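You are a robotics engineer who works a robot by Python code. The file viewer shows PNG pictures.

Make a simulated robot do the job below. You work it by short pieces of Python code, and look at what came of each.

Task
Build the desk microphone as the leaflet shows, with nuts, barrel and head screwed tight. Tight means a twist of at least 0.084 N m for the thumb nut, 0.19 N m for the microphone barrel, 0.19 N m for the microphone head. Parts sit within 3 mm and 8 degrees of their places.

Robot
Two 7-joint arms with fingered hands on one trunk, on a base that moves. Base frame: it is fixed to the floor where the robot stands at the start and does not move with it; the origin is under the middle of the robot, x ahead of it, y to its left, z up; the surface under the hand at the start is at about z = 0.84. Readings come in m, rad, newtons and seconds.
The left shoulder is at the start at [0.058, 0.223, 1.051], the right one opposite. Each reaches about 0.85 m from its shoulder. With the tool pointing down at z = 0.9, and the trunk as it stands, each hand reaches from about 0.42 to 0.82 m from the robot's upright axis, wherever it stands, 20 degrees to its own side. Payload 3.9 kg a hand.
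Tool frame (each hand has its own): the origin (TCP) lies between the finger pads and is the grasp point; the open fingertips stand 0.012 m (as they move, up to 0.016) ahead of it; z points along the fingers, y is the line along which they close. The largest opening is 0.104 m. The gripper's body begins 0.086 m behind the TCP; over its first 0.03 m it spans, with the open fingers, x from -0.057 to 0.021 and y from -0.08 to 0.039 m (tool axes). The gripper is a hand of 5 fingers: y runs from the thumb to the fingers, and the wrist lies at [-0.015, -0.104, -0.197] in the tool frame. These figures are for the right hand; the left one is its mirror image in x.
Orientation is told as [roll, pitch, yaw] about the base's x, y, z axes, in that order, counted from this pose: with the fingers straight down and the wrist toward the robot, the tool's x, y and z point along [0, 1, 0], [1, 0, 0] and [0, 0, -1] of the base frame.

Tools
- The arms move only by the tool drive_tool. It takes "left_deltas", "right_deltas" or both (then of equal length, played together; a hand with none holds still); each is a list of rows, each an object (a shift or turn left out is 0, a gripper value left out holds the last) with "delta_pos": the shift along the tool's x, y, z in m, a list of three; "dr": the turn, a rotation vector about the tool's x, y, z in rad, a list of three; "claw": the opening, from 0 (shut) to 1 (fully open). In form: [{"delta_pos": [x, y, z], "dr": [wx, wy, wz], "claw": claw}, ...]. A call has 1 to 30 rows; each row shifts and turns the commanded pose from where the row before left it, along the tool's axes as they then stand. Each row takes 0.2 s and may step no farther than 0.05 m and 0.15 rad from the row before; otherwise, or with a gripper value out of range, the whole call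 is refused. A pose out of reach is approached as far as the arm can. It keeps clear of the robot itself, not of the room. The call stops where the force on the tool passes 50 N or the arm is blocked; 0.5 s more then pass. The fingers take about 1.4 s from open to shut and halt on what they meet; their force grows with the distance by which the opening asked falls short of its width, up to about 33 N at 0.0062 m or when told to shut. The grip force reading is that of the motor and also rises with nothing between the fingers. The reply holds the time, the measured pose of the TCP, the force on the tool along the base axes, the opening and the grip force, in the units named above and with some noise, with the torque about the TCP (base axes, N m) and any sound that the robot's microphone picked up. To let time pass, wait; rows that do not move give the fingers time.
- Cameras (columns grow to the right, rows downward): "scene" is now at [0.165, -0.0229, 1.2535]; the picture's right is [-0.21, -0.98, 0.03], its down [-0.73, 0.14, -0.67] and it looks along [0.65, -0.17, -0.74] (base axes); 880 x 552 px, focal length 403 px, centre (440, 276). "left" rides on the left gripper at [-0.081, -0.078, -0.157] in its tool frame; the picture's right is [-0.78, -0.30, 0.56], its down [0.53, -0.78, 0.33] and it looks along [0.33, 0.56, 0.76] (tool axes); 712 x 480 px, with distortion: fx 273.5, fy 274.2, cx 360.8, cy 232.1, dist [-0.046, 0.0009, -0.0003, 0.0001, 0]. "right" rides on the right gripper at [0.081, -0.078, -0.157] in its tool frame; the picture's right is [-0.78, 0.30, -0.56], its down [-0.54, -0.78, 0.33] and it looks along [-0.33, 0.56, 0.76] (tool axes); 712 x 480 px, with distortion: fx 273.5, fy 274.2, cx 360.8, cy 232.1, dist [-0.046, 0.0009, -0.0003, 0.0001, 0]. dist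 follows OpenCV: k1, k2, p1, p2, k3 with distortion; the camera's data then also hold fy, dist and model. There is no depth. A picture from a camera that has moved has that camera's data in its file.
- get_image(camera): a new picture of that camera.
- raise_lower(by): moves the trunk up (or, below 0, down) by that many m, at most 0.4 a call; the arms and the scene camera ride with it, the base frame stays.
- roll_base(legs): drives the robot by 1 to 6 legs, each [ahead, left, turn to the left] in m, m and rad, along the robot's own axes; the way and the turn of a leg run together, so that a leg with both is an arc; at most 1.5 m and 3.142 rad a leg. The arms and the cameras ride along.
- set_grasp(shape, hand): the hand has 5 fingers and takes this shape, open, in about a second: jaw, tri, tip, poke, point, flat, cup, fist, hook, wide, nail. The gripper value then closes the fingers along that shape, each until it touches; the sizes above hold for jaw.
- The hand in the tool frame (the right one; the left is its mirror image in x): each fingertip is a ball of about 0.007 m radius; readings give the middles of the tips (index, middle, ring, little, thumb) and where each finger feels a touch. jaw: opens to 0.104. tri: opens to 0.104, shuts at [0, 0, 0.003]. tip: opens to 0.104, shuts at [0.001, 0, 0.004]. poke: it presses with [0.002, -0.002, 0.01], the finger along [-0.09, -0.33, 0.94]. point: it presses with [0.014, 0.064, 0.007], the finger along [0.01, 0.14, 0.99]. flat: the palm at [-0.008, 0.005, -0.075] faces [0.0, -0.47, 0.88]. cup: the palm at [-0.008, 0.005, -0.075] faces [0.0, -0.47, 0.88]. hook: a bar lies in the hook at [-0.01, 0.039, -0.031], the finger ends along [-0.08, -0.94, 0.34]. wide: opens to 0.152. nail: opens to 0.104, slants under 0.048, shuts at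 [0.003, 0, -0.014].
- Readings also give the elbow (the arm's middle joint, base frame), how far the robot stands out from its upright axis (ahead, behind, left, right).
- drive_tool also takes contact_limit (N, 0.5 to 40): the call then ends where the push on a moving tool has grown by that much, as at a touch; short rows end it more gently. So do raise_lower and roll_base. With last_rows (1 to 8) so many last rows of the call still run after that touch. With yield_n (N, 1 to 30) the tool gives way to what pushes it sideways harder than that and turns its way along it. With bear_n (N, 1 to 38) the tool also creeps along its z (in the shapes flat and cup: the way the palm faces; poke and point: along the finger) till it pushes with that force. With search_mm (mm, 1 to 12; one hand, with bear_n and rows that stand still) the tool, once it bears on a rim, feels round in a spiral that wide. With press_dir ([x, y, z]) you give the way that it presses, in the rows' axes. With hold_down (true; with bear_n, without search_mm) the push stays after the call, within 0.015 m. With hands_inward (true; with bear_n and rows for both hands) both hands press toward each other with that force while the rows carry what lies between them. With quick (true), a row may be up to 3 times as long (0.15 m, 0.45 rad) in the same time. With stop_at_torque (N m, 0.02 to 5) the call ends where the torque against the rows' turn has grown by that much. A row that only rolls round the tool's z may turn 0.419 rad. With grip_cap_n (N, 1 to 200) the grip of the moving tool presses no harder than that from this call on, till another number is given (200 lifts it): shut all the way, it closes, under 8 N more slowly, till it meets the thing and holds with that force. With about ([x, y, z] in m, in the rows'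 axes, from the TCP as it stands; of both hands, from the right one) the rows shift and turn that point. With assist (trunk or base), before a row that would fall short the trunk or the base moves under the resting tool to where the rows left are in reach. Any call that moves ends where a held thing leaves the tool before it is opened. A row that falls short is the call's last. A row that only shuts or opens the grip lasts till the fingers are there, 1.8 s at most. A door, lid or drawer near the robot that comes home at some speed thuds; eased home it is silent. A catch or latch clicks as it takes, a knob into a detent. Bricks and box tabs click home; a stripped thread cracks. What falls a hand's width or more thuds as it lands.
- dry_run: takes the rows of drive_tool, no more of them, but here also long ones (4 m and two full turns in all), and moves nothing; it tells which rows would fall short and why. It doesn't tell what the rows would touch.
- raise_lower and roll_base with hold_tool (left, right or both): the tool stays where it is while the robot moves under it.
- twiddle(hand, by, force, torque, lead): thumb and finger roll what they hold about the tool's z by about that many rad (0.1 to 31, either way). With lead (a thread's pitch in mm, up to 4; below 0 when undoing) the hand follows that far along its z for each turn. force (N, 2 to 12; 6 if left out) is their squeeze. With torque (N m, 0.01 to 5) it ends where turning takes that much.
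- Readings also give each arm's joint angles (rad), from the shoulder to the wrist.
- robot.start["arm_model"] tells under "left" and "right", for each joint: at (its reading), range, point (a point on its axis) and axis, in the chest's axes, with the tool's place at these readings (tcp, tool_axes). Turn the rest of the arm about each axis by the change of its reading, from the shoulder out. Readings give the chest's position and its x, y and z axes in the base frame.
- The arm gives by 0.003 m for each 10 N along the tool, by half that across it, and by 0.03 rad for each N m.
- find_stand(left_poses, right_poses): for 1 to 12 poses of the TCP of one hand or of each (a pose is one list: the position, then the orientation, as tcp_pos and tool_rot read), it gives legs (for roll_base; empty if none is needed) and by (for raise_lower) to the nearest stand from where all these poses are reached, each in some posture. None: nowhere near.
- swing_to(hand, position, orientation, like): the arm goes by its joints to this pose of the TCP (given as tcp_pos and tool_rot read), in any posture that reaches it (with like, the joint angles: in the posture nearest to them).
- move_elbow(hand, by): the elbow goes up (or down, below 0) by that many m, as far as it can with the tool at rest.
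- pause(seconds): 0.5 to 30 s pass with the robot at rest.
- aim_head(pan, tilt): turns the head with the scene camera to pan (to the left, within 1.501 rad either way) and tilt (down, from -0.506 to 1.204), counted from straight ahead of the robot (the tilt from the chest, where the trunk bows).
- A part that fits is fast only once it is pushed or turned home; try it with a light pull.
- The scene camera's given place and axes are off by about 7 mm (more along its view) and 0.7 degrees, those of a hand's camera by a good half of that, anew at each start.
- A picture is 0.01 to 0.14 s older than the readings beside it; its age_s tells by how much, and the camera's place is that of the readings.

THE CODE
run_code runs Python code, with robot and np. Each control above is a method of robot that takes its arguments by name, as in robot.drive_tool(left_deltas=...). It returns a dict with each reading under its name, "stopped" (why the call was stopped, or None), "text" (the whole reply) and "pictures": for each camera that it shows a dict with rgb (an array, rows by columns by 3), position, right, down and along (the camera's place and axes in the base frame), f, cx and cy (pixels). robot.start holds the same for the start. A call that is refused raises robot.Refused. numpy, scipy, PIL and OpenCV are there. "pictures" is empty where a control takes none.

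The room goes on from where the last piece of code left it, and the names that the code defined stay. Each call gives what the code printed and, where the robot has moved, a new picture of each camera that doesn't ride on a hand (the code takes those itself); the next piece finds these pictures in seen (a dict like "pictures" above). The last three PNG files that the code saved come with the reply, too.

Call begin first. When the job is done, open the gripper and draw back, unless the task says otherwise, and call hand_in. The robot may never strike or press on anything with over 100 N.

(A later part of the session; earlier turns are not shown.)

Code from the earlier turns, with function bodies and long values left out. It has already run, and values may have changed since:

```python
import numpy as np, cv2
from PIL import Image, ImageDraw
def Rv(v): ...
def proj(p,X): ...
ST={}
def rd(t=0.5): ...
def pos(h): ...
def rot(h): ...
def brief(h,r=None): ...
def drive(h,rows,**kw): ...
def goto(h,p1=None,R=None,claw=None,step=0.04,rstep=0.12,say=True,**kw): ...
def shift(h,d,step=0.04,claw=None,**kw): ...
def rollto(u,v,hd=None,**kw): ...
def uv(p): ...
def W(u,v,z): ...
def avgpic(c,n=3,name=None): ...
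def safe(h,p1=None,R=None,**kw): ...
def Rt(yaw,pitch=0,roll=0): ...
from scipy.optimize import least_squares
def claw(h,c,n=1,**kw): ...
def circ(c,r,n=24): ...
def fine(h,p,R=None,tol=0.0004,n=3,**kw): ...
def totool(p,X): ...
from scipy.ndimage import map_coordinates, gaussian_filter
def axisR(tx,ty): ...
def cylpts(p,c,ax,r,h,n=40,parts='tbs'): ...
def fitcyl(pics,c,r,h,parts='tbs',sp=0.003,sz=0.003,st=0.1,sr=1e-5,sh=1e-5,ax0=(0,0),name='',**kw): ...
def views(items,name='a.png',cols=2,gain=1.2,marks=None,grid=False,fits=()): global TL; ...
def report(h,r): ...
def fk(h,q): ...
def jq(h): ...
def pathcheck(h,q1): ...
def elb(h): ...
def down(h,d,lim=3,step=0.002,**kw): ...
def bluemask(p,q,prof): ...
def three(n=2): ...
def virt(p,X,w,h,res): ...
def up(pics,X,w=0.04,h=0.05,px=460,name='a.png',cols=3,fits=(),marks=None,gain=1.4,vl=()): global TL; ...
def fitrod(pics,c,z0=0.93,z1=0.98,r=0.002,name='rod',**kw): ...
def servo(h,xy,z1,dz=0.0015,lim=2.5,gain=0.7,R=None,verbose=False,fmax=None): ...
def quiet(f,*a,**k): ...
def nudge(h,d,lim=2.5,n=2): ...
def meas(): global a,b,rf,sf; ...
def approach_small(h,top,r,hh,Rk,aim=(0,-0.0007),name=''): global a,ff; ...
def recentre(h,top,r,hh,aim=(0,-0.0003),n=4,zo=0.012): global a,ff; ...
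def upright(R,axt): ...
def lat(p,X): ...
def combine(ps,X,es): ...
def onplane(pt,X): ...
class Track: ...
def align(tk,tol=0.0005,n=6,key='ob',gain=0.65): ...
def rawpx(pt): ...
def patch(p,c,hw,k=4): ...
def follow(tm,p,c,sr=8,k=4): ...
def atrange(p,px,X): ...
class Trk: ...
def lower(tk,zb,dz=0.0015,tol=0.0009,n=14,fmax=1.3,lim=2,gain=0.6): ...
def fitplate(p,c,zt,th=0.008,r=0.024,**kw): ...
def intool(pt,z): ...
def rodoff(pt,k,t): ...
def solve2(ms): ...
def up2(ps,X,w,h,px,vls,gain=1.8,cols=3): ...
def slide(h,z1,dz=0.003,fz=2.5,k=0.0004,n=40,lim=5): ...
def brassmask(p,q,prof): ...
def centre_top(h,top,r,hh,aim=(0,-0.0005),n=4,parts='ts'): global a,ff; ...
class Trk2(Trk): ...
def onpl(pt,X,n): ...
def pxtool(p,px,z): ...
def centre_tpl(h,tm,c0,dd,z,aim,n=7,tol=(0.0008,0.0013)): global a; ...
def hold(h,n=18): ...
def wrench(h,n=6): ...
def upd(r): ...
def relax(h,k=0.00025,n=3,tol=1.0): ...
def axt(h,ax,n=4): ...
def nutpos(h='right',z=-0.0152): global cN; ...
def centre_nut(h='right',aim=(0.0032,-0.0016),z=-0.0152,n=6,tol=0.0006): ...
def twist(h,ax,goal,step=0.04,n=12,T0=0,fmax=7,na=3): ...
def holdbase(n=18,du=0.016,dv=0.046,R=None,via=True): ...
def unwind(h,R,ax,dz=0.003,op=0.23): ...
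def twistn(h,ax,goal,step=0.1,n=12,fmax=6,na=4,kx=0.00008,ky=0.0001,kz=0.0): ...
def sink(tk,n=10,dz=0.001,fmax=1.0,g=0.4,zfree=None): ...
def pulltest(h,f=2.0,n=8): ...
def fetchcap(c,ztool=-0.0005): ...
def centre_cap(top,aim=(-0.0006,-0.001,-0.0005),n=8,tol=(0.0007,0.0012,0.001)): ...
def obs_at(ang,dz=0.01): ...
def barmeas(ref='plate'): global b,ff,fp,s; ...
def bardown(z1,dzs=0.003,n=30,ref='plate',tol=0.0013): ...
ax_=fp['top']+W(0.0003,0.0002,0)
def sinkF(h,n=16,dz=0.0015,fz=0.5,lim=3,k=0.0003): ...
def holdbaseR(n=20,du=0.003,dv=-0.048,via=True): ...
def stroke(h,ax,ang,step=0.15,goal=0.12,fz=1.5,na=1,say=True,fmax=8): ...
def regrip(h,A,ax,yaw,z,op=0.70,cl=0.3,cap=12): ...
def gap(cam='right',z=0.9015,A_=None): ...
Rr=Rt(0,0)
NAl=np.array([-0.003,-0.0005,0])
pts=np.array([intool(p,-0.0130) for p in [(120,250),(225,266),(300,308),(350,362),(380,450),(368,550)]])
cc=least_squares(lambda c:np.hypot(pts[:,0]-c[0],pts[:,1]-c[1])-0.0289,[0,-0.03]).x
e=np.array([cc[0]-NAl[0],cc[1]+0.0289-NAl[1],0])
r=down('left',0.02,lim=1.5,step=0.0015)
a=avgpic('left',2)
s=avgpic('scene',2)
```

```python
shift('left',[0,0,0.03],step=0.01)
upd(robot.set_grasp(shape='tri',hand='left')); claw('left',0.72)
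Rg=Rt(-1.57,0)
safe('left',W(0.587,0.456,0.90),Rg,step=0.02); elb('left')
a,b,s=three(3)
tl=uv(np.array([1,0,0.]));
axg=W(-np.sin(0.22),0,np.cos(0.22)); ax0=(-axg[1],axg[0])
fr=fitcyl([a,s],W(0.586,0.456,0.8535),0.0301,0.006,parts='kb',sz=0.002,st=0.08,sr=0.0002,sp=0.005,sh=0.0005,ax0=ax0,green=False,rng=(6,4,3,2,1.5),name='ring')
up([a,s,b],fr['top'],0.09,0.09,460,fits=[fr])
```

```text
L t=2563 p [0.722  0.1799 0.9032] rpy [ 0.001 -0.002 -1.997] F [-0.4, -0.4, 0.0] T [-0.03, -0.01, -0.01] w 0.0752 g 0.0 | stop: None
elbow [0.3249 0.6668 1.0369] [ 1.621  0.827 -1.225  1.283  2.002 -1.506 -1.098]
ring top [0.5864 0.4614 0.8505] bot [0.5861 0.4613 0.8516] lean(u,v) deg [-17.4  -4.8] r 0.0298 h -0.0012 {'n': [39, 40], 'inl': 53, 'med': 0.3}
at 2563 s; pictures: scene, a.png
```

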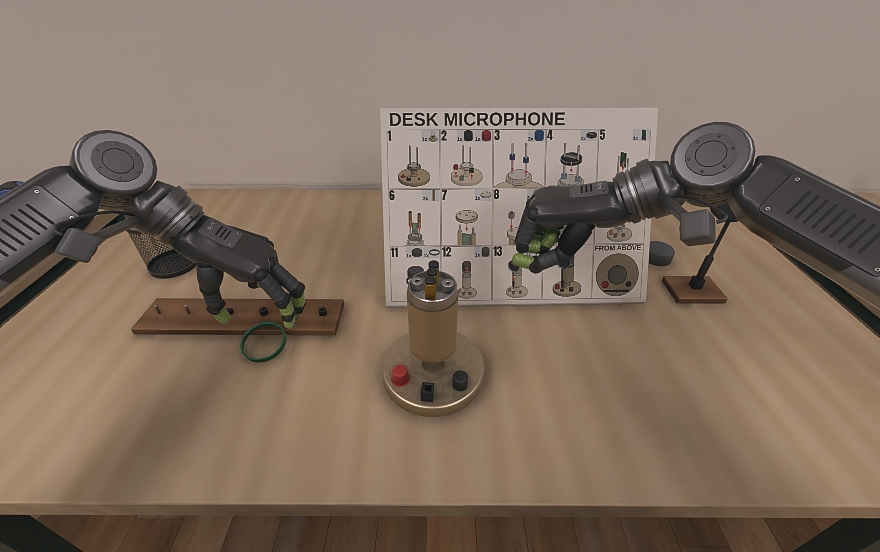

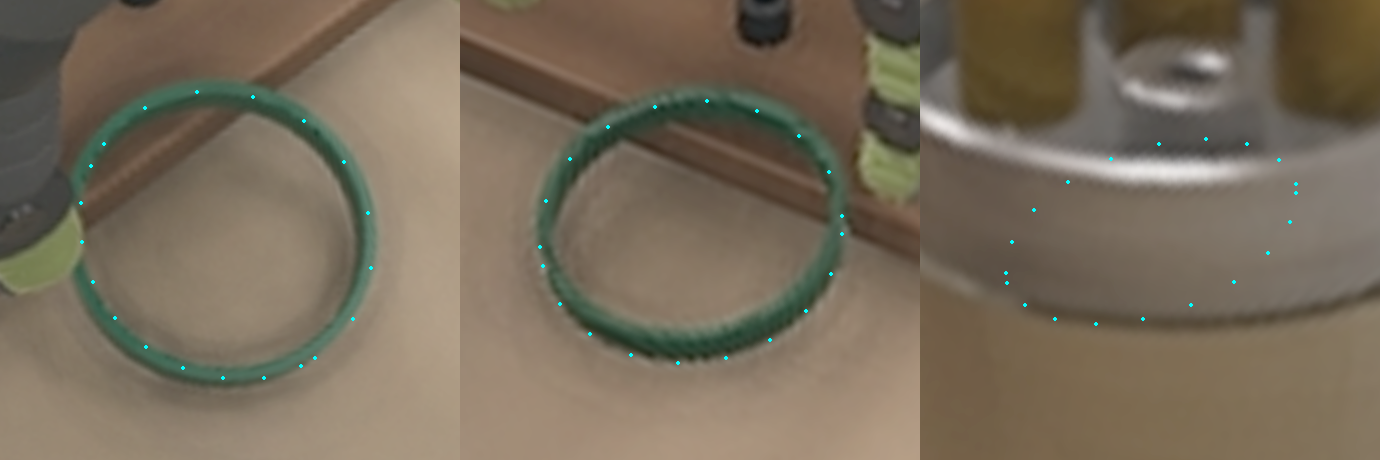

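```python
th_=0.225; axg=W(-np.sin(th_),0,np.cos(th_))
Rgt=Rv(np.cross([0,0,1],axg)/np.linalg.norm(np.cross([0,0,1],axg))*th_)@Rg
rc=W(0.586,0.4613,0.8503); GP=np.array([0,-0.0005,0.0037])
P=rc-Rgt@GP
goto('left',P+0.02*axg,Rgt,step=0.008,contact_limit=3)
fine('left',P+0.012*axg,Rgt)
a,b,s=three(2)
def ringpts(c,ax,r=0.0301):
    e1=np.cross(ax,[0,1,0]); e1/=np.linalg.norm(e1); e2=np.cross(ax,e1); t=np.linspace(0,2*np.pi,24,endpoint=False)
    return np.concatenate([c+dz*ax+r*(np.outer(np.cos(t),e1)+np.outer(np.sin(t),e2)) for dz in (0.003,-0.003)])
up([a,s],rc,0.11,0.1,650,marks=ringpts(rc,axg)); print(ST['left_fingertips'])
```

```text
L t=2565 p [0.7175 0.1859 0.8732] rpy [ 0.221  0.007 -1.987] F [0.5, -0.3, 0.5] T [0.03, 0.0, 0.03] w 0.0752 g 0.0 | stop: None
L t=2568 p [0.7193 0.1852 0.8637] rpy [ 0.219 -0.002 -1.987] F [1.0, 0.2, -0.4] T [0.0, -0.01, -0.03] w 0.0752 g 0.0 | stop: None
[[-0.0093, 0.0439, 0.0041], [0.0085, 0.0452, 0.0046], [0.0244, -0.0065, -0.0564], [0.0373, -0.0087, -0.0615], [-0.0003, -0.0461, 0.0033]]
at 2568 s; pictures: scene, a.png
```

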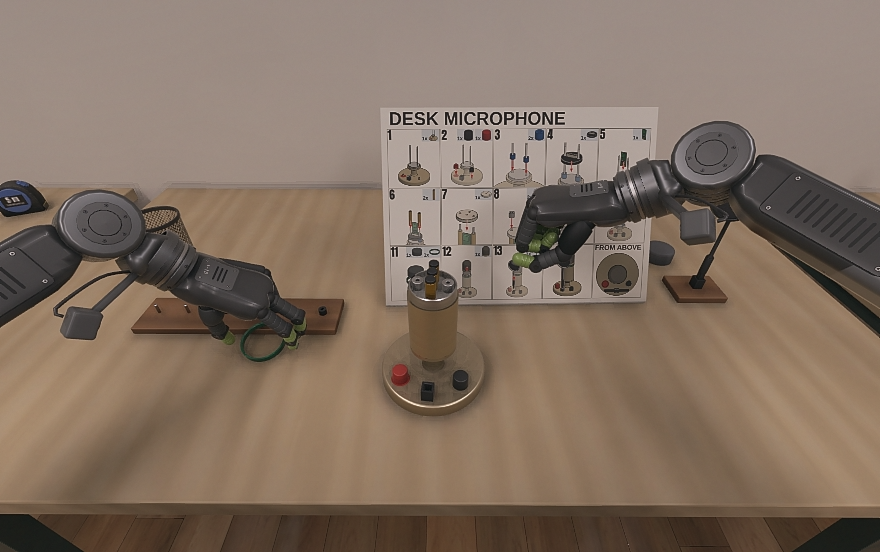

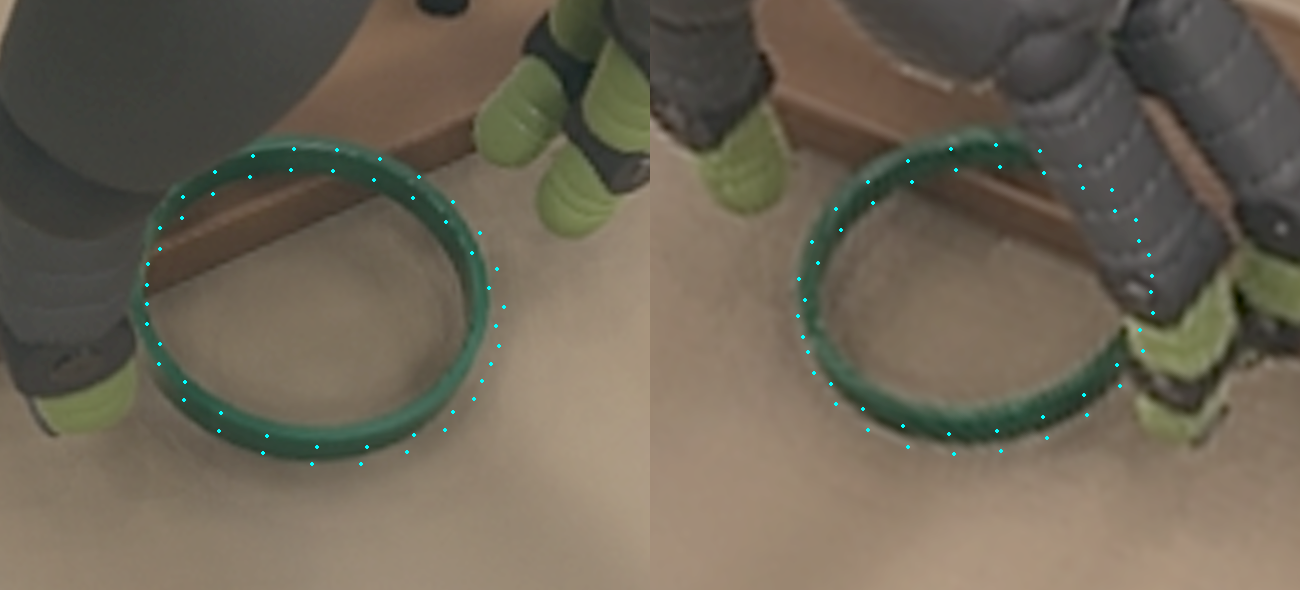

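```python
def ringfit(ps,c,ax,st=0.03,sz=0.0015,rng=(3,2,1.5,1.5)):
    def m(p,q,prof): 
        g=(prof[...,1]>prof[...,0]+14)&(prof[...,2]>prof[...,0]+2); return g.sum(1)>2
    f=fitcyl(ps,c+0.003*ax,0.0301,0.006,parts='kb',sz=sz,st=st,sr=0.0001,sp=0.004,ax0=(-ax[1],ax[0]),green=False,rng=rng,mask=m,name='ring'); f['mid']=(f['top']+f['bot'])/2
    return f
fr=ringfit([a,s],rc+W(0.003,0.001,0),axg); print(totool(a,fr['mid']),rot('left').T@fr['ax'])
up([a,s],rc,0.11,0.1,650,fits=[fr])
```

```text
ring top [0.5884 0.4626 0.8518] bot [0.5897 0.4625 0.8459] lean(u,v) deg [-12.1   1.1] r 0.0301 h 0.0060 {'n': [26, 18], 'inl': 35, 'med': 0.14}
[ 0.0035 -0.0013  0.016 ] [ 0.006  -0.0171 -0.9998]
at 2568 s; pictures: a.png
```

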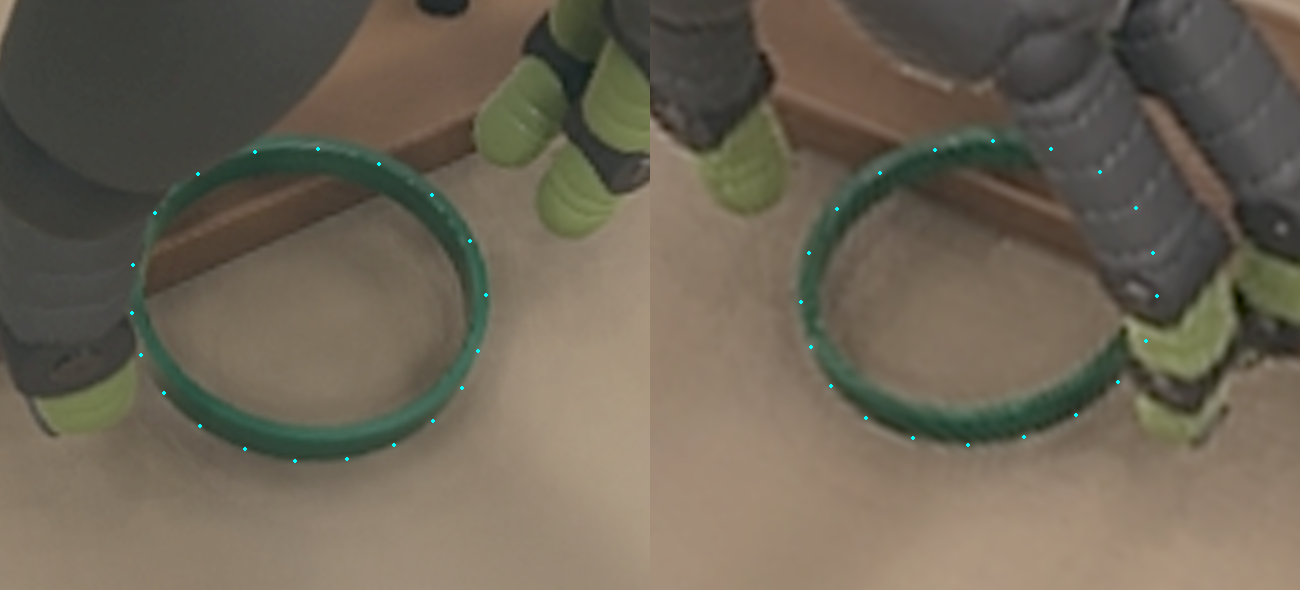

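```python
from scipy.optimize import minimize
def ringrender(p,box,x,k=4):
    c=x[:3]; ax=axisR(x[3],x[4])[:,2]; r,h,wl=x[5],x[6],x[7]
    e1=np.cross(ax,[0,1,0]); e1/=np.linalg.norm(e1); e2=np.cross(ax,e1); t=np.linspace(0,2*np.pi,48,endpoint=False); U=np.outer(np.cos(t),e1)+np.outer(np.sin(t),e2)
    H,Wd=(box[3]-box[1])*k,(box[2]-box[0])*k
    def P(rr,dz): return np.round(((proj(p,c+dz*ax+rr*U)-box[:2]+0.5)*k-0.5)*16).astype(np.int32)
    m=np.zeros((H,Wd),np.uint8); cv2.fillConvexPoly(m,cv2.convexHull(np.r_[P(r,h/2),P(r,-h/2)]),255,cv2.LINE_AA,4)
    i1=np.zeros_like(m); i2=np.zeros_like(m); cv2.fillPoly(i1,[P(r-wl,h/2)],255,cv2.LINE_AA,4); cv2.fillPoly(i2,[P(r-wl,-h/2)],255,cv2.LINE_AA,4)
    o=(m/255.)*(1-np.minimum(i1,i2)/255.)
    return gaussian_filter(cv2.resize(o,(Wd//k,H//k),interpolation=cv2.INTER_AREA),0.8)
def greenness(p,box):
    im=np.asarray(p['rgb'])[box[1]:box[3],box[0]:box[2]].astype(float)+5; lg=np.log(im)
    g=lg[...,1]-lg[...,0]; bl=lg[...,2]-lg[...,0]
    soft=np.clip((g+0.12)/0.5,0,1)
    fing=(g>0.0)&(bl<-0.25)|((abs(g)<0.06)&(abs(bl)<0.08)&(im.mean(2)<110))
    fing=cv2.dilate(cv2.erode(fing.astype(np.uint8),np.ones((2,2))),np.ones((4,4)))>0
    return soft,~fing
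def ringfit(ps,c,ax,sig=(0.005,0.005,0.003,0.15,0.15,0.0005,0.001,0.0005),dims=(0.0301,0.006,0.0025),name='ring'):
    D=[]
    for p in ps:
        q=proj(p,circ(c,0.042)); box=np.r_[np.floor(q.min(0))-4,np.ceil(q.max(0))+4].astype(int); box=np.clip(box,0,[p['rgb'].shape[1],p['rgb'].shape[0]]*2); D.append((p,box)+greenness(p,box))
    x0=np.r_[c,-ax[1],ax[0],dims]; sig=np.array(sig); sc=np.array([.001,.001,.001,.03,.03,.001,.001,.001])
    def f(y,bl): 
        x=x0+y*sc
        return np.concatenate([gaussian_filter((ringrender(p,box,x)-g)*ok,bl).ravel()*2 for p,box,g,ok in D]+[(x-x0)/sig])
    y=np.zeros(8)
    for bl in (2.0,0.5):
        def J(y): f0=f(y,bl); return np.stack([(f(y+0.25*e,bl)-f(y-0.25*e,bl))/0.5 for e in np.eye(8)],1)
        y=least_squares(lambda y:f(y,bl),y,jac=J,max_nfev=8).x
    x=x0+y*sc; ax=axisR(x[3],x[4])[:,2]
    print(name,'mid',uv(x[:3]),'lean',np.degrees(uv(ax)[:2]).round(1),'r,h,wall',(x[5:]*1000).round(1))
    return dict(mid=x[:3],ax=ax,x=x,pts=lambda p:cylpts(p,x[:3]+x[6]/2*ax,ax,x[5],x[6],parts='kb')[0])
fr=ringfit([a,s],fr['mid'],fr['ax']); print(totool(a,fr['mid']),rot('left').T@fr['ax'])
up([a,s],rc,0.11,0.1,650,fits=[fr])
```

```text
ring mid [0.589  0.4625 0.8505] lean [-12.6   0.5] r,h,wall [30.   7.4  1.8]
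[ 0.0037 -0.0013  0.0143] [-0.0023 -0.0071 -1.    ]
at 2568 s; pictures: a.png
```

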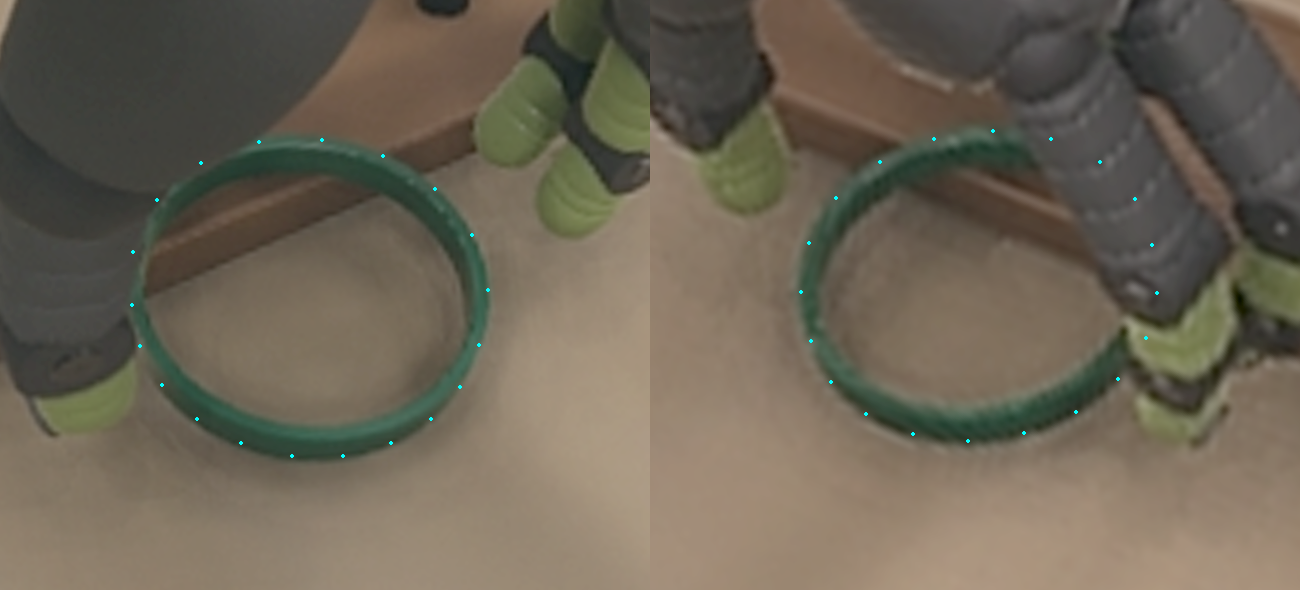

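```python
RD=(0.0302,0.007,0.002); SG=(0.004,0.004,0.002,0.05,0.05,0.0002,0.0002,0.0002)
e=totool(a,fr['mid'])-GP
nudge('left',rot('left')@(e*[0.9,0.9,0]),lim=2)
r=shift('left',rot('left')@np.array([0,0,e[2]]),step=0.0015,contact_limit=1.5); rd(); print(r['stopped'],ST['left_mean force'])
for i in range(3):
    a=avgpic('left',2); s=avgpic('scene',2); fr=ringfit([a,s],fr['mid'],fr['ax'],SG,RD); e=totool(a,fr['mid'])-GP; print((e*1000).round(1),ST['left_mean force'])
    if (abs(e)<[0.001,0.0012,0.0012]).all(): break
    if ST['left_mean force'][2]>0.8: e[2]=min(e[2],-0.0005)
    nudge('left',rot('left')@(0.7*e),lim=2)
up([a,s],rc,0.11,0.1,650,fits=[fr])
```

```text
None [-0.19, 0.46, -0.18]
ring mid [0.5882 0.4629 0.8503] lean [-12.3   0.4] r,h,wall [30.   6.9  2.1]
[-0.  -0.9  1.8] [-0.19, 0.46, -0.18]
ring mid [0.5881 0.463  0.8504] lean [-12.1   0.6] r,h,wall [30.1  7.1  2. ]
[-1.5  0.5  0.5] [-0.46, -0.09, 0.24]
ring mid [0.5888 0.463  0.8503] lean [-12.5   0.4] r,h,wall [30.1  7.   2. ]
[-0.4  0.1 -0.4] [0.06, -0.06, 0.36]
at 2575 s; pictures: scene, a.png
```

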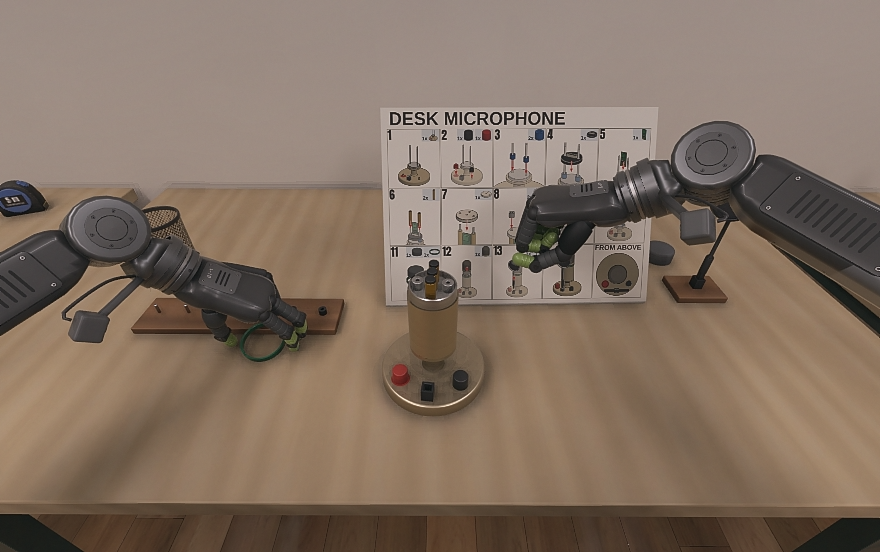

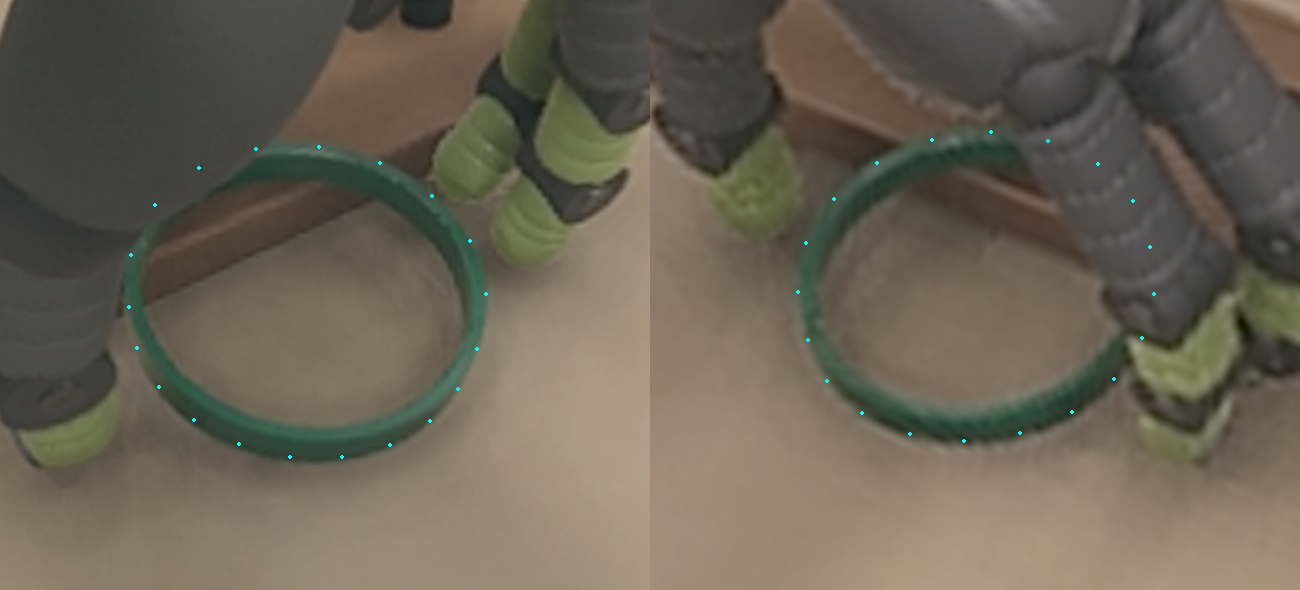

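```python
claw('left',0.35,grip_cap_n=4); rd(1); brief('left'); print(ST['left_touch'],ST['left_mean force'])
shift('left',0.018*axg,step=0.004); rd(); print(ST['left_touch'])
for i in range(2):
    a=avgpic('left',2); s=avgpic('scene',2); fr=ringfit([a,s],pos('left')+rot('left')@GP,-rot('left')[:,2],SG,RD); print((totool(a,fr['mid'])*1000).round(1),(rot('left').T@fr['ax']).round(3),ST['left_touch'],ST['left_grip_width'])
    rd(6)
up([a,s],fr['mid'],0.11,0.1,650,fits=[fr])
```

```text
L t=2577 p [0.7255 0.1839 0.854 ] rpy [ 0.217 -0.006 -1.986] F [1.3, -0.5, 2.9] T [-0.08, 0.08, 0.03] w 0.0548 g 4.3 | stop: None
[[-0.0105, 0.033, 0.0082], [0.0076, 0.0291, 0.0041], None, None, [-0.001, -0.0297, 0.0026]] [0.66, 0.16, 2.73]
[[-0.0088, 0.0292, 0.0036], [0.0071, 0.0291, 0.0043], None, None, [-0.0008, -0.0299, 0.0033]]
ring mid [0.5841 0.4632 0.8668] lean [-11.3  -0.6] r,h,wall [30.1  7.1  1.5]
[-0.5  0.2  3.7] [ 0.02   0.012 -1.   ] [[-0.0088, 0.0292, 0.0036], [0.0071, 0.0291, 0.0043], None, None, [-0.0008, -0.0299, 0.0033]] 0.0548
ring mid [0.5845 0.4633 0.8666] lean [-11.8  -0.5] r,h,wall [30.1  7.1  1.4]
[-0. -0.  4.] [ 0.011  0.008 -1.   ] [[-0.0082, 0.0282, 0.0042], [0.0073, 0.0296, 0.0038], None, None, [-0.0007, -0.0296, 0.0033]] 0.0553
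at 2591 s; pictures: scene, a.png
```

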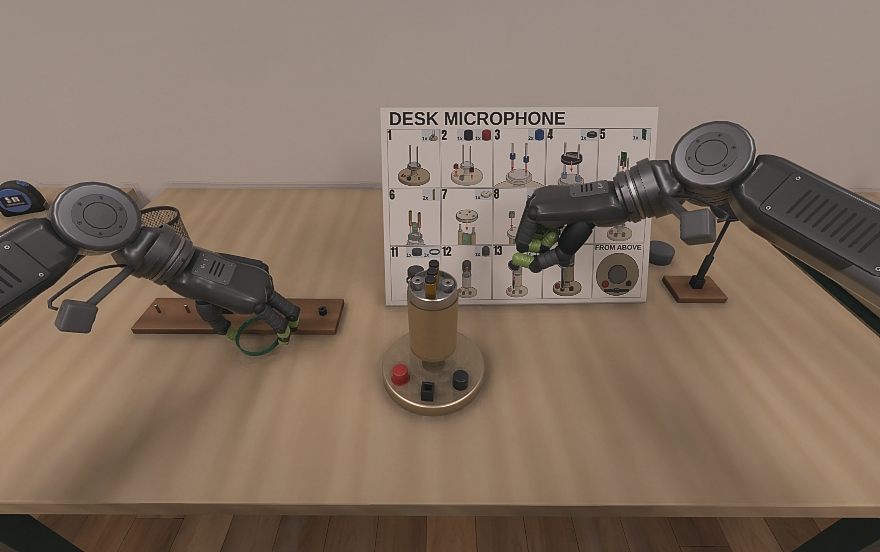

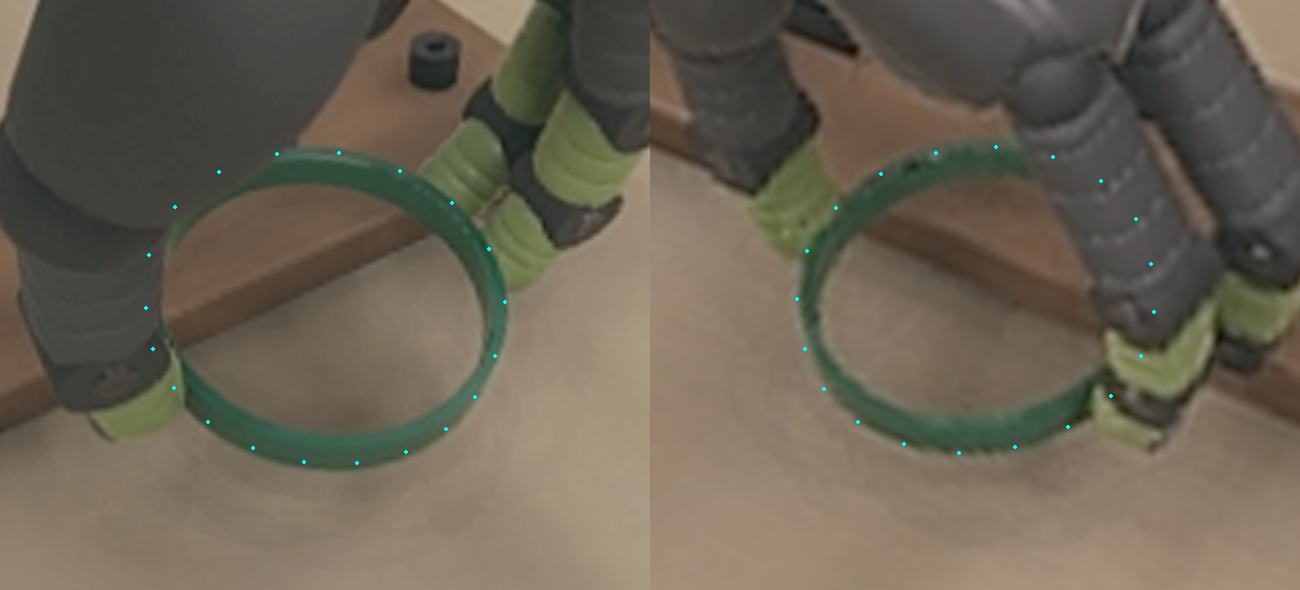

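```python
Rg=Rt(-0.85,0)
goto('left',W(0.57,0.44,0.95),Rt(-1.3,0),step=0.015,say=False)
goto('left',W(0.55,0.38,1.045),Rg,step=0.015,say=False)
GP=np.array([-0.0002,0.0,0.0038])
goto('left',np.r_[(ax_-Rg@GP)[:2],1.04],Rg,step=0.015,contact_limit=3)
goto('left',np.r_[(ax_-Rg@GP)[:2],1.024],Rg,step=0.004,contact_limit=2); print(ST['left_touch'])
a,b,s=three(2)
fr=ringfit([a,b,s],pos('left')+rot('left')@GP,-rot('left')[:,2],SG,RD); print((totool(a,fr['mid'])*1000).round(1))
fB=fitcyl([b,s],ax_*[1,1,0]+[0,0,0.983],0.0293,0.07,parts='s',sz=1e-4,st=1e-4,sr=0.0002,name='barrel')
up([a,b,s],ax_*[1,1,0]+[0,0,1.0],0.09,0.1,460,fits=[fr,fB])
```

```text
L t=2602 p [ 0.5828 -0.0183  1.0391] rpy [-0.004 -0.004 -1.268] F [0.5, -0.1, -0.3] T [0.02, 0.01, 0.04] w 0.0553 g 4.4 | stop: None
L t=2604 p [ 0.5851 -0.0158  1.0258] rpy [ 0.002  0.002 -1.27 ] F [0.0, -0.5, -0.4] T [0.02, 0.01, 0.0] w 0.0553 g 3.7 | stop: None
[[-0.0078, 0.029, 0.0041], [0.0072, 0.0287, 0.0043], None, None, [-0.0012, -0.0301, 0.0032]]
ring mid [0.5424 0.2219 1.0218] lean [ 0.4 -0.9] r,h,wall [30.5  7.5  2.2]
[0.2 1.7 4. ]
barrel top [0.5429 0.2219 0.983 ] bot [0.5429 0.2219 0.913 ] lean(u,v) deg [ 0. -0.] r 0.0293 h 0.0700 {'n': [48, 48], 'inl': 91, 'med': 0.09}
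at 2604 s; pictures: scene, a.png
```

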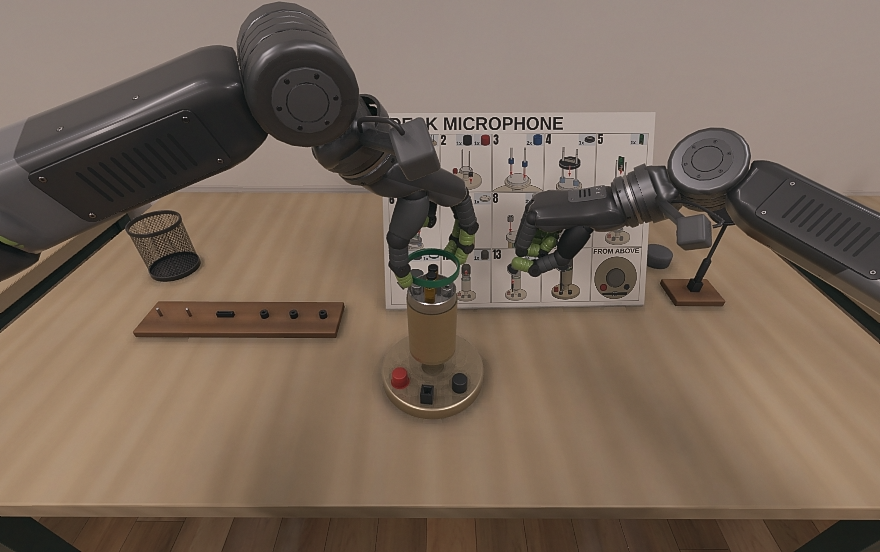

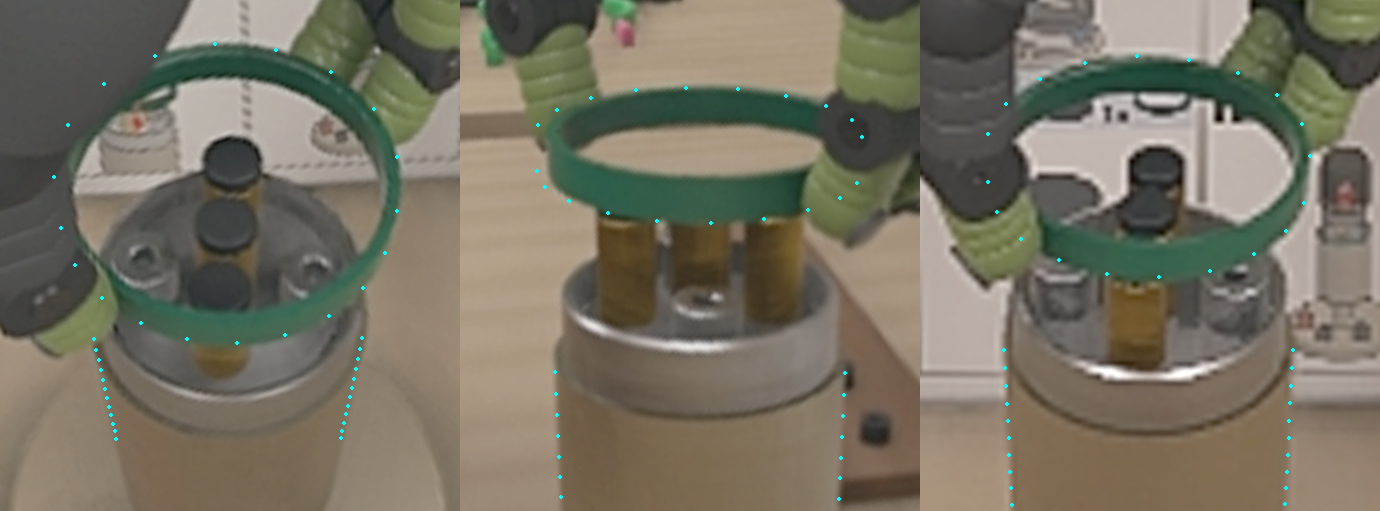

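```python
RD=(0.0303,0.0072,0.002)
def ringmeas(show=False):
    global fr,fB,a,b,s
    a,b,s=three(1)
    fr=quiet(ringfit,[b,s],pos('left')+rot('left')@GP,-rot('left')[:,2],(0.004,0.004,0.002,0.04,0.04,0.0001,0.0001,0.0001),RD)
    fB=quiet(fitcyl,[b,s],ax_*[1,1,0]+[0,0,0.975],0.0293,0.06,parts='s',sz=1e-4,st=1e-4,sr=0.0002)
    o=(fr['mid']-fB['top'])*[1,1,0]
    print('off',(uv(o)[:2]*1000).round(1),'z %.4f'%fr['mid'][2],'lean',np.degrees(uv(fr['ax'])[:2]).round(1),'tcp',(uv(pos('left'))*1000).round(1),'F',uv(np.array(ST['left_mean force'])).round(1))
    if show: up([a,b,s],ax_*[1,1,0]+[0,0,0.995],0.08,0.075,460,fits=[fr,fB])
    return o
shift('left',[0,0,-0.015],step=0.003,contact_limit=2); rd(); o=ringmeas()
for i in range(6):
    dz=np.clip(1.0012-fr['mid'][2],-0.003,0.002)
    if np.linalg.norm(o)<0.0005 and abs(dz)<0.001: break
    nudge('left',-0.6*o+[0,0,dz*0.8],lim=2); o=ringmeas()
o=ringmeas(True)
```

```text
off [0.6 0.7] z 1.0057 lean [-0.3 -0.6] tcp [ 542.7  223.5 1010. ] F [ 0.1  0.1 -0.4]
off [-0.3 -0.1] z 1.0034 lean [-0.3 -0.7] tcp [ 542.7  221.9 1008.6] F [-0.2  0.2 -0.2]
off [0.6 0.1] z 1.0016 lean [-0.1 -1.4] tcp [ 542.9  222.5 1006.3] F [ 0.1 -0.  -0.1]
off [0.7 0.1] z 1.0016 lean [-0.1 -1.4] tcp [ 542.9  222.5 1006.3] F [ 0.2 -0.2 -0. ]
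off [-0.1 -0.4] z 1.0015 lean [-0.2 -1.5] tcp [ 542.2  220.6 1005.3] F [-0.1 -0.1  0.2]
off [-0.1 -0.3] z 1.0015 lean [ 0.1 -1.5] tcp [ 542.2  220.6 1005.3] F [-0.1 -0.1  0.2]
at 2611 s; pictures: scene, a.png
```

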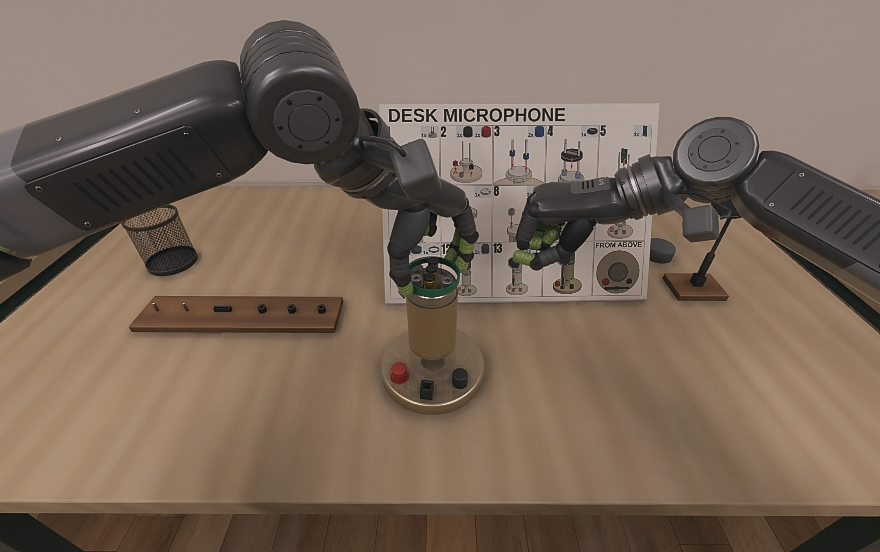

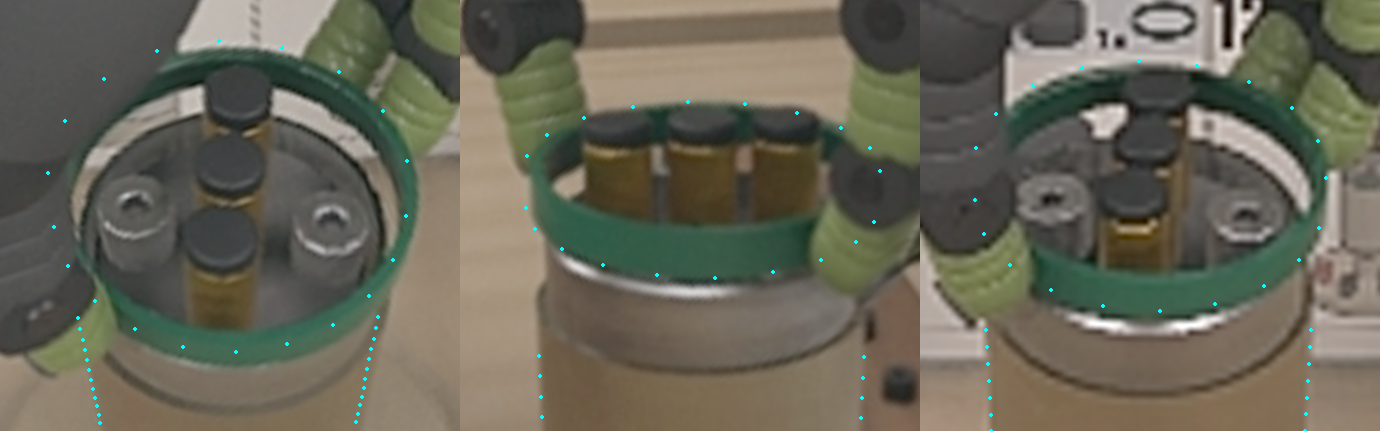

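```python
for i in range(16):
    F=np.array(ST['left_mean force'])*[1,1,0]
    d=(-0.5*o if fr['mid'][2]>0.998 else (np.clip(0.0003*F,-0.0006,0.0006) if np.linalg.norm(F)>0.6 else np.zeros(3)))
    st=nudge('left',d+[0,0,-0.001],lim=1.8); o=ringmeas()
    if st or ST['left_mean force'][2]>0.9 or np.linalg.norm(fr['ax'][:2])>0.07 or fr['mid'][2]<0.9885: print(st); break
o=ringmeas(True)
```

```text
off [-1.1  1. ] z 1.0006 lean [ 0.5 -1.6] tcp [ 540.6  224.4 1004.2] F [-0.5  0.2  0.2]
off [-0.5 -0.1] z 0.9998 lean [ 0.5 -2.4] tcp [ 540.6  222.3 1002.9] F [-0.1 -0.  -0.1]
off [-0.7 -0.3] z 0.9997 lean [-0.1 -2.4] tcp [ 540.7  222.3 1002.9] F [-0.1  0.1 -0.1]
off [-0.3  0.1] z 0.9979 lean [-0.9 -3.5] tcp [ 541.8  223.  1001.3] F [-0.3  0.2  0.4]
off [-0.6  0.1] z 0.9972 lean [ 0.9 -2.3] tcp [541.6 222.  999.2] F [-0.1 -0.1  0.5]
off [-0.8  0.5] z 0.9964 lean [-0.8 -3.8] tcp [541.9 221.1 998.8] F [-0.9  0.2 -0.1]
off [-1.2  0.9] z 0.9955 lean [ 0.6 -3.7] tcp [542.  222.7 997.8] F [-0.4 -0.2  0.6]
off [0.2 0.6] z 0.9933 lean [ 0.9 -0.1] tcp [541.9 222.5 996.9] F [-0.6 -0.1  0.2]
off [0.5 0.2] z 0.9928 lean [0.1 0. ] tcp [541.9 222.  996.8] F [-0.7  0.1 -0. ]
off [0.7 0.3] z 0.9916 lean [-0.2  0.4] tcp [541.  222.7 995.7] F [-0.4 -0.  -0. ]
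off [ 0.8 -0.3] z 0.9906 lean [-0.   0.9] tcp [541.3 221.8 994.2] F [-0.7  0.3 -0.1]
off [1.1 0.1] z 0.9892 lean [-1.4  0.7] tcp [541.7 222.6 992.7] F [-0.2 -0.2 -0. ]
off [0.8 0.2] z 0.9882 lean [-1.  1.] tcp [541.5 223.1 992. ] F [-0.9 -0.3 -0.4]
None
off [0.4 0.3] z 0.9884 lean [-0.9  0.1] tcp [541.5 223.1 992. ] F [-0.9 -0.3 -0.4]
at 2628 s; pictures: scene, a.png
```

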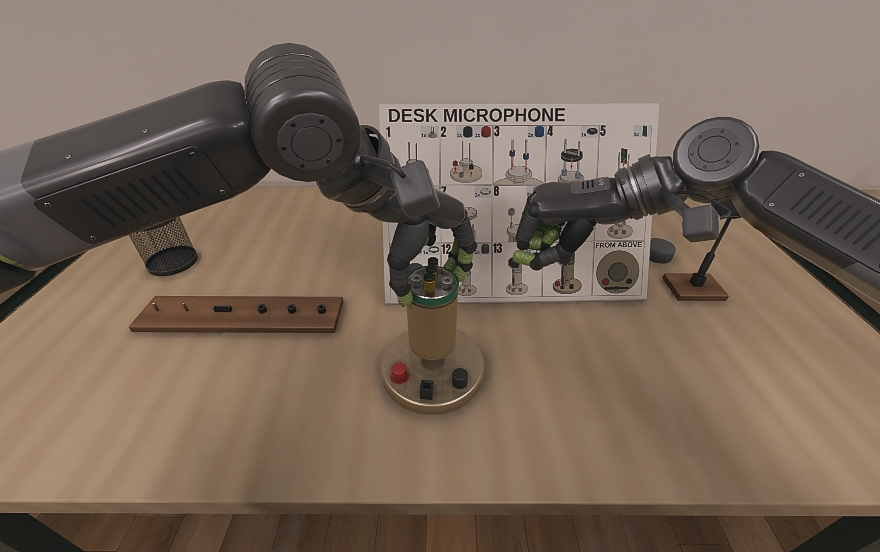

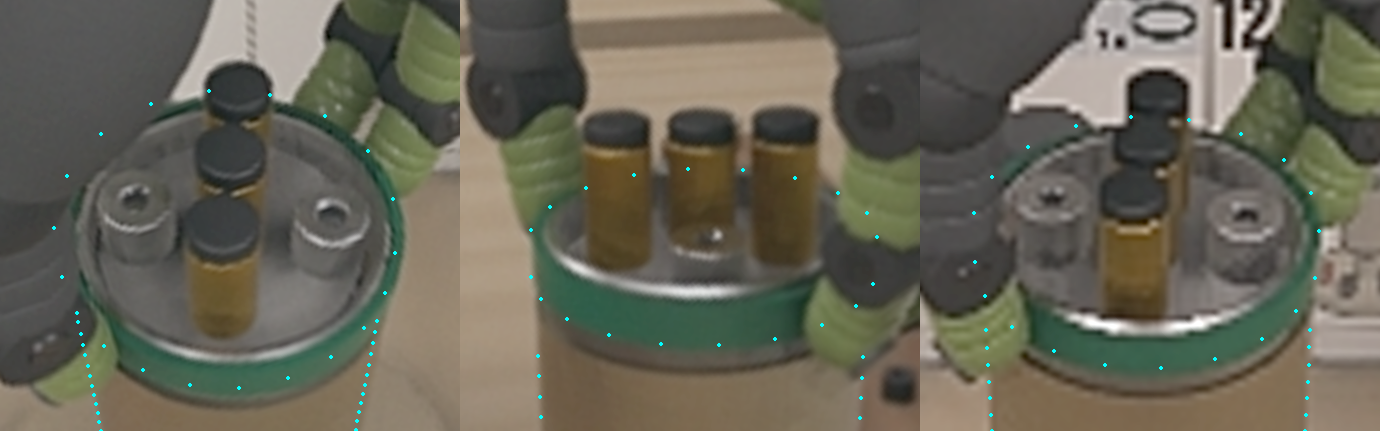

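```python
r=drive('left',[{}]*10,bear_n=2); report('left',r)
o=ringmeas()
claw('left',0.72); shift('left',[0,0,0.05],step=0.008)
a,b,s=three(2); up([a,b,s],ax_*[1,1,0]+[0,0,0.995],0.08,0.075,460)
```

```text
None []
at [0.5414 0.223  0.9865] rpy [ 0.001  0.    -1.27 ] F [-0.1 -0.4  2.3] w 0.0552 g 4.3
off [-0.1  0.6] z 0.9838 lean [-0.3  0.5] tcp [541.4 223.  986.5] F [-0.1 -0.4  2.3]
at 2634 s; pictures: scene, a.png
```

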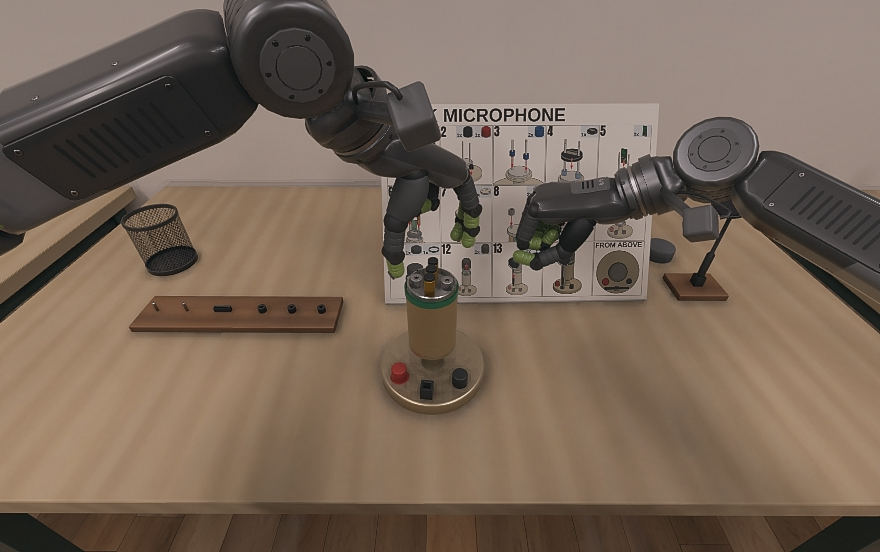

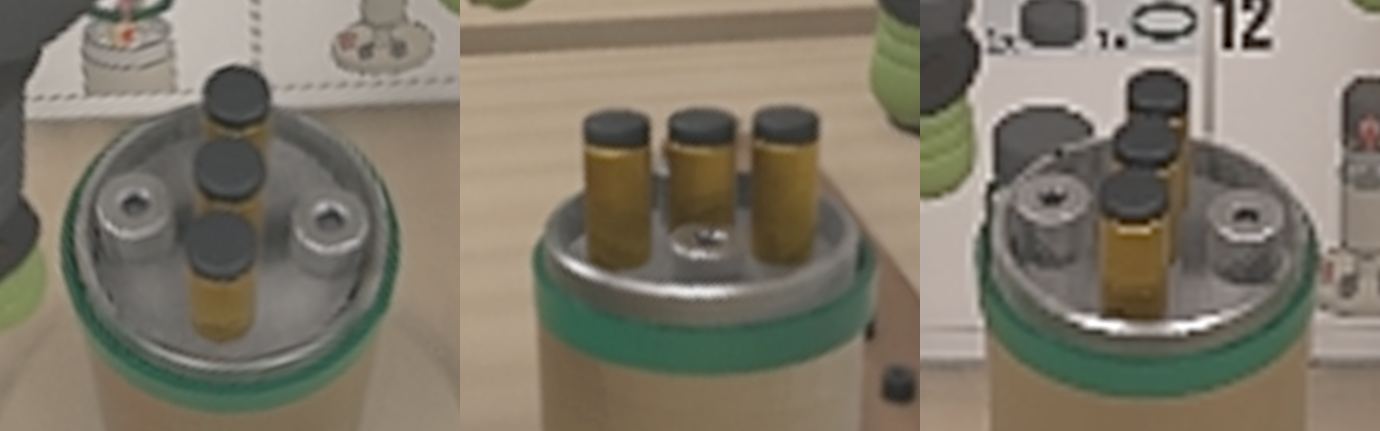

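```python
goto('left',W(0.50,0.40,1.12),Rt(-0.6,-0.1),say=False)
safe('left',W(0.40,0.55,1.14),Rt(-0.4,-0.2)); elb('left')
goto('right',pos('right')+W(-0.04,-0.05,0.10),say=False)
safe('right',W(0.40,-0.10,1.14),Rt(0.6,-0.2)); elb('right')
rollto(0.13,-0.13); print(ST['stands out'])
s=avgpic('scene',3); Image.fromarray(np.asarray(s['rgb'])).save('s.png')
views([(s,W(0.8,-0.2,0.93),(120,120),4)],marks=[W(0.804,-0.196,0.861),W(0.975,-0.152,0.91),W(0.706,-0.214,0.872),W(0.706,-0.214,1.02)])
```

```text
L t=2638 p [0.5905 0.3406 1.1377] rpy [ 0.    -0.197 -0.819] F [0.3, -0.4, -0.6] T [0.02, -0.02, 0.01] w 0.0765 g 0.1 | stop: None
elbow [0.136  0.7634 1.083 ] [ 2.157  1.447 -1.002  2.03   1.855 -1.599  0.33 ]
R t=2641 p [ 0.3265 -0.2517  1.1381] rpy [ 0.002 -0.201  0.178] F [0.3, 0.4, -0.5] T [-0.03, 0.0, -0.02] w 0.0003 g 0.0 | stop: None
elbow [ 0.1331 -0.3259  1.0888] [ 2.258  1.428 -1.161  1.974  1.99  -1.517  0.138]
base uv [ 0.1308 -0.1363 -0.431 ] None []
[0.435, 0.424, 0.614, 0.613]
at 2644 s; pictures: scene, s.png, a.png
```

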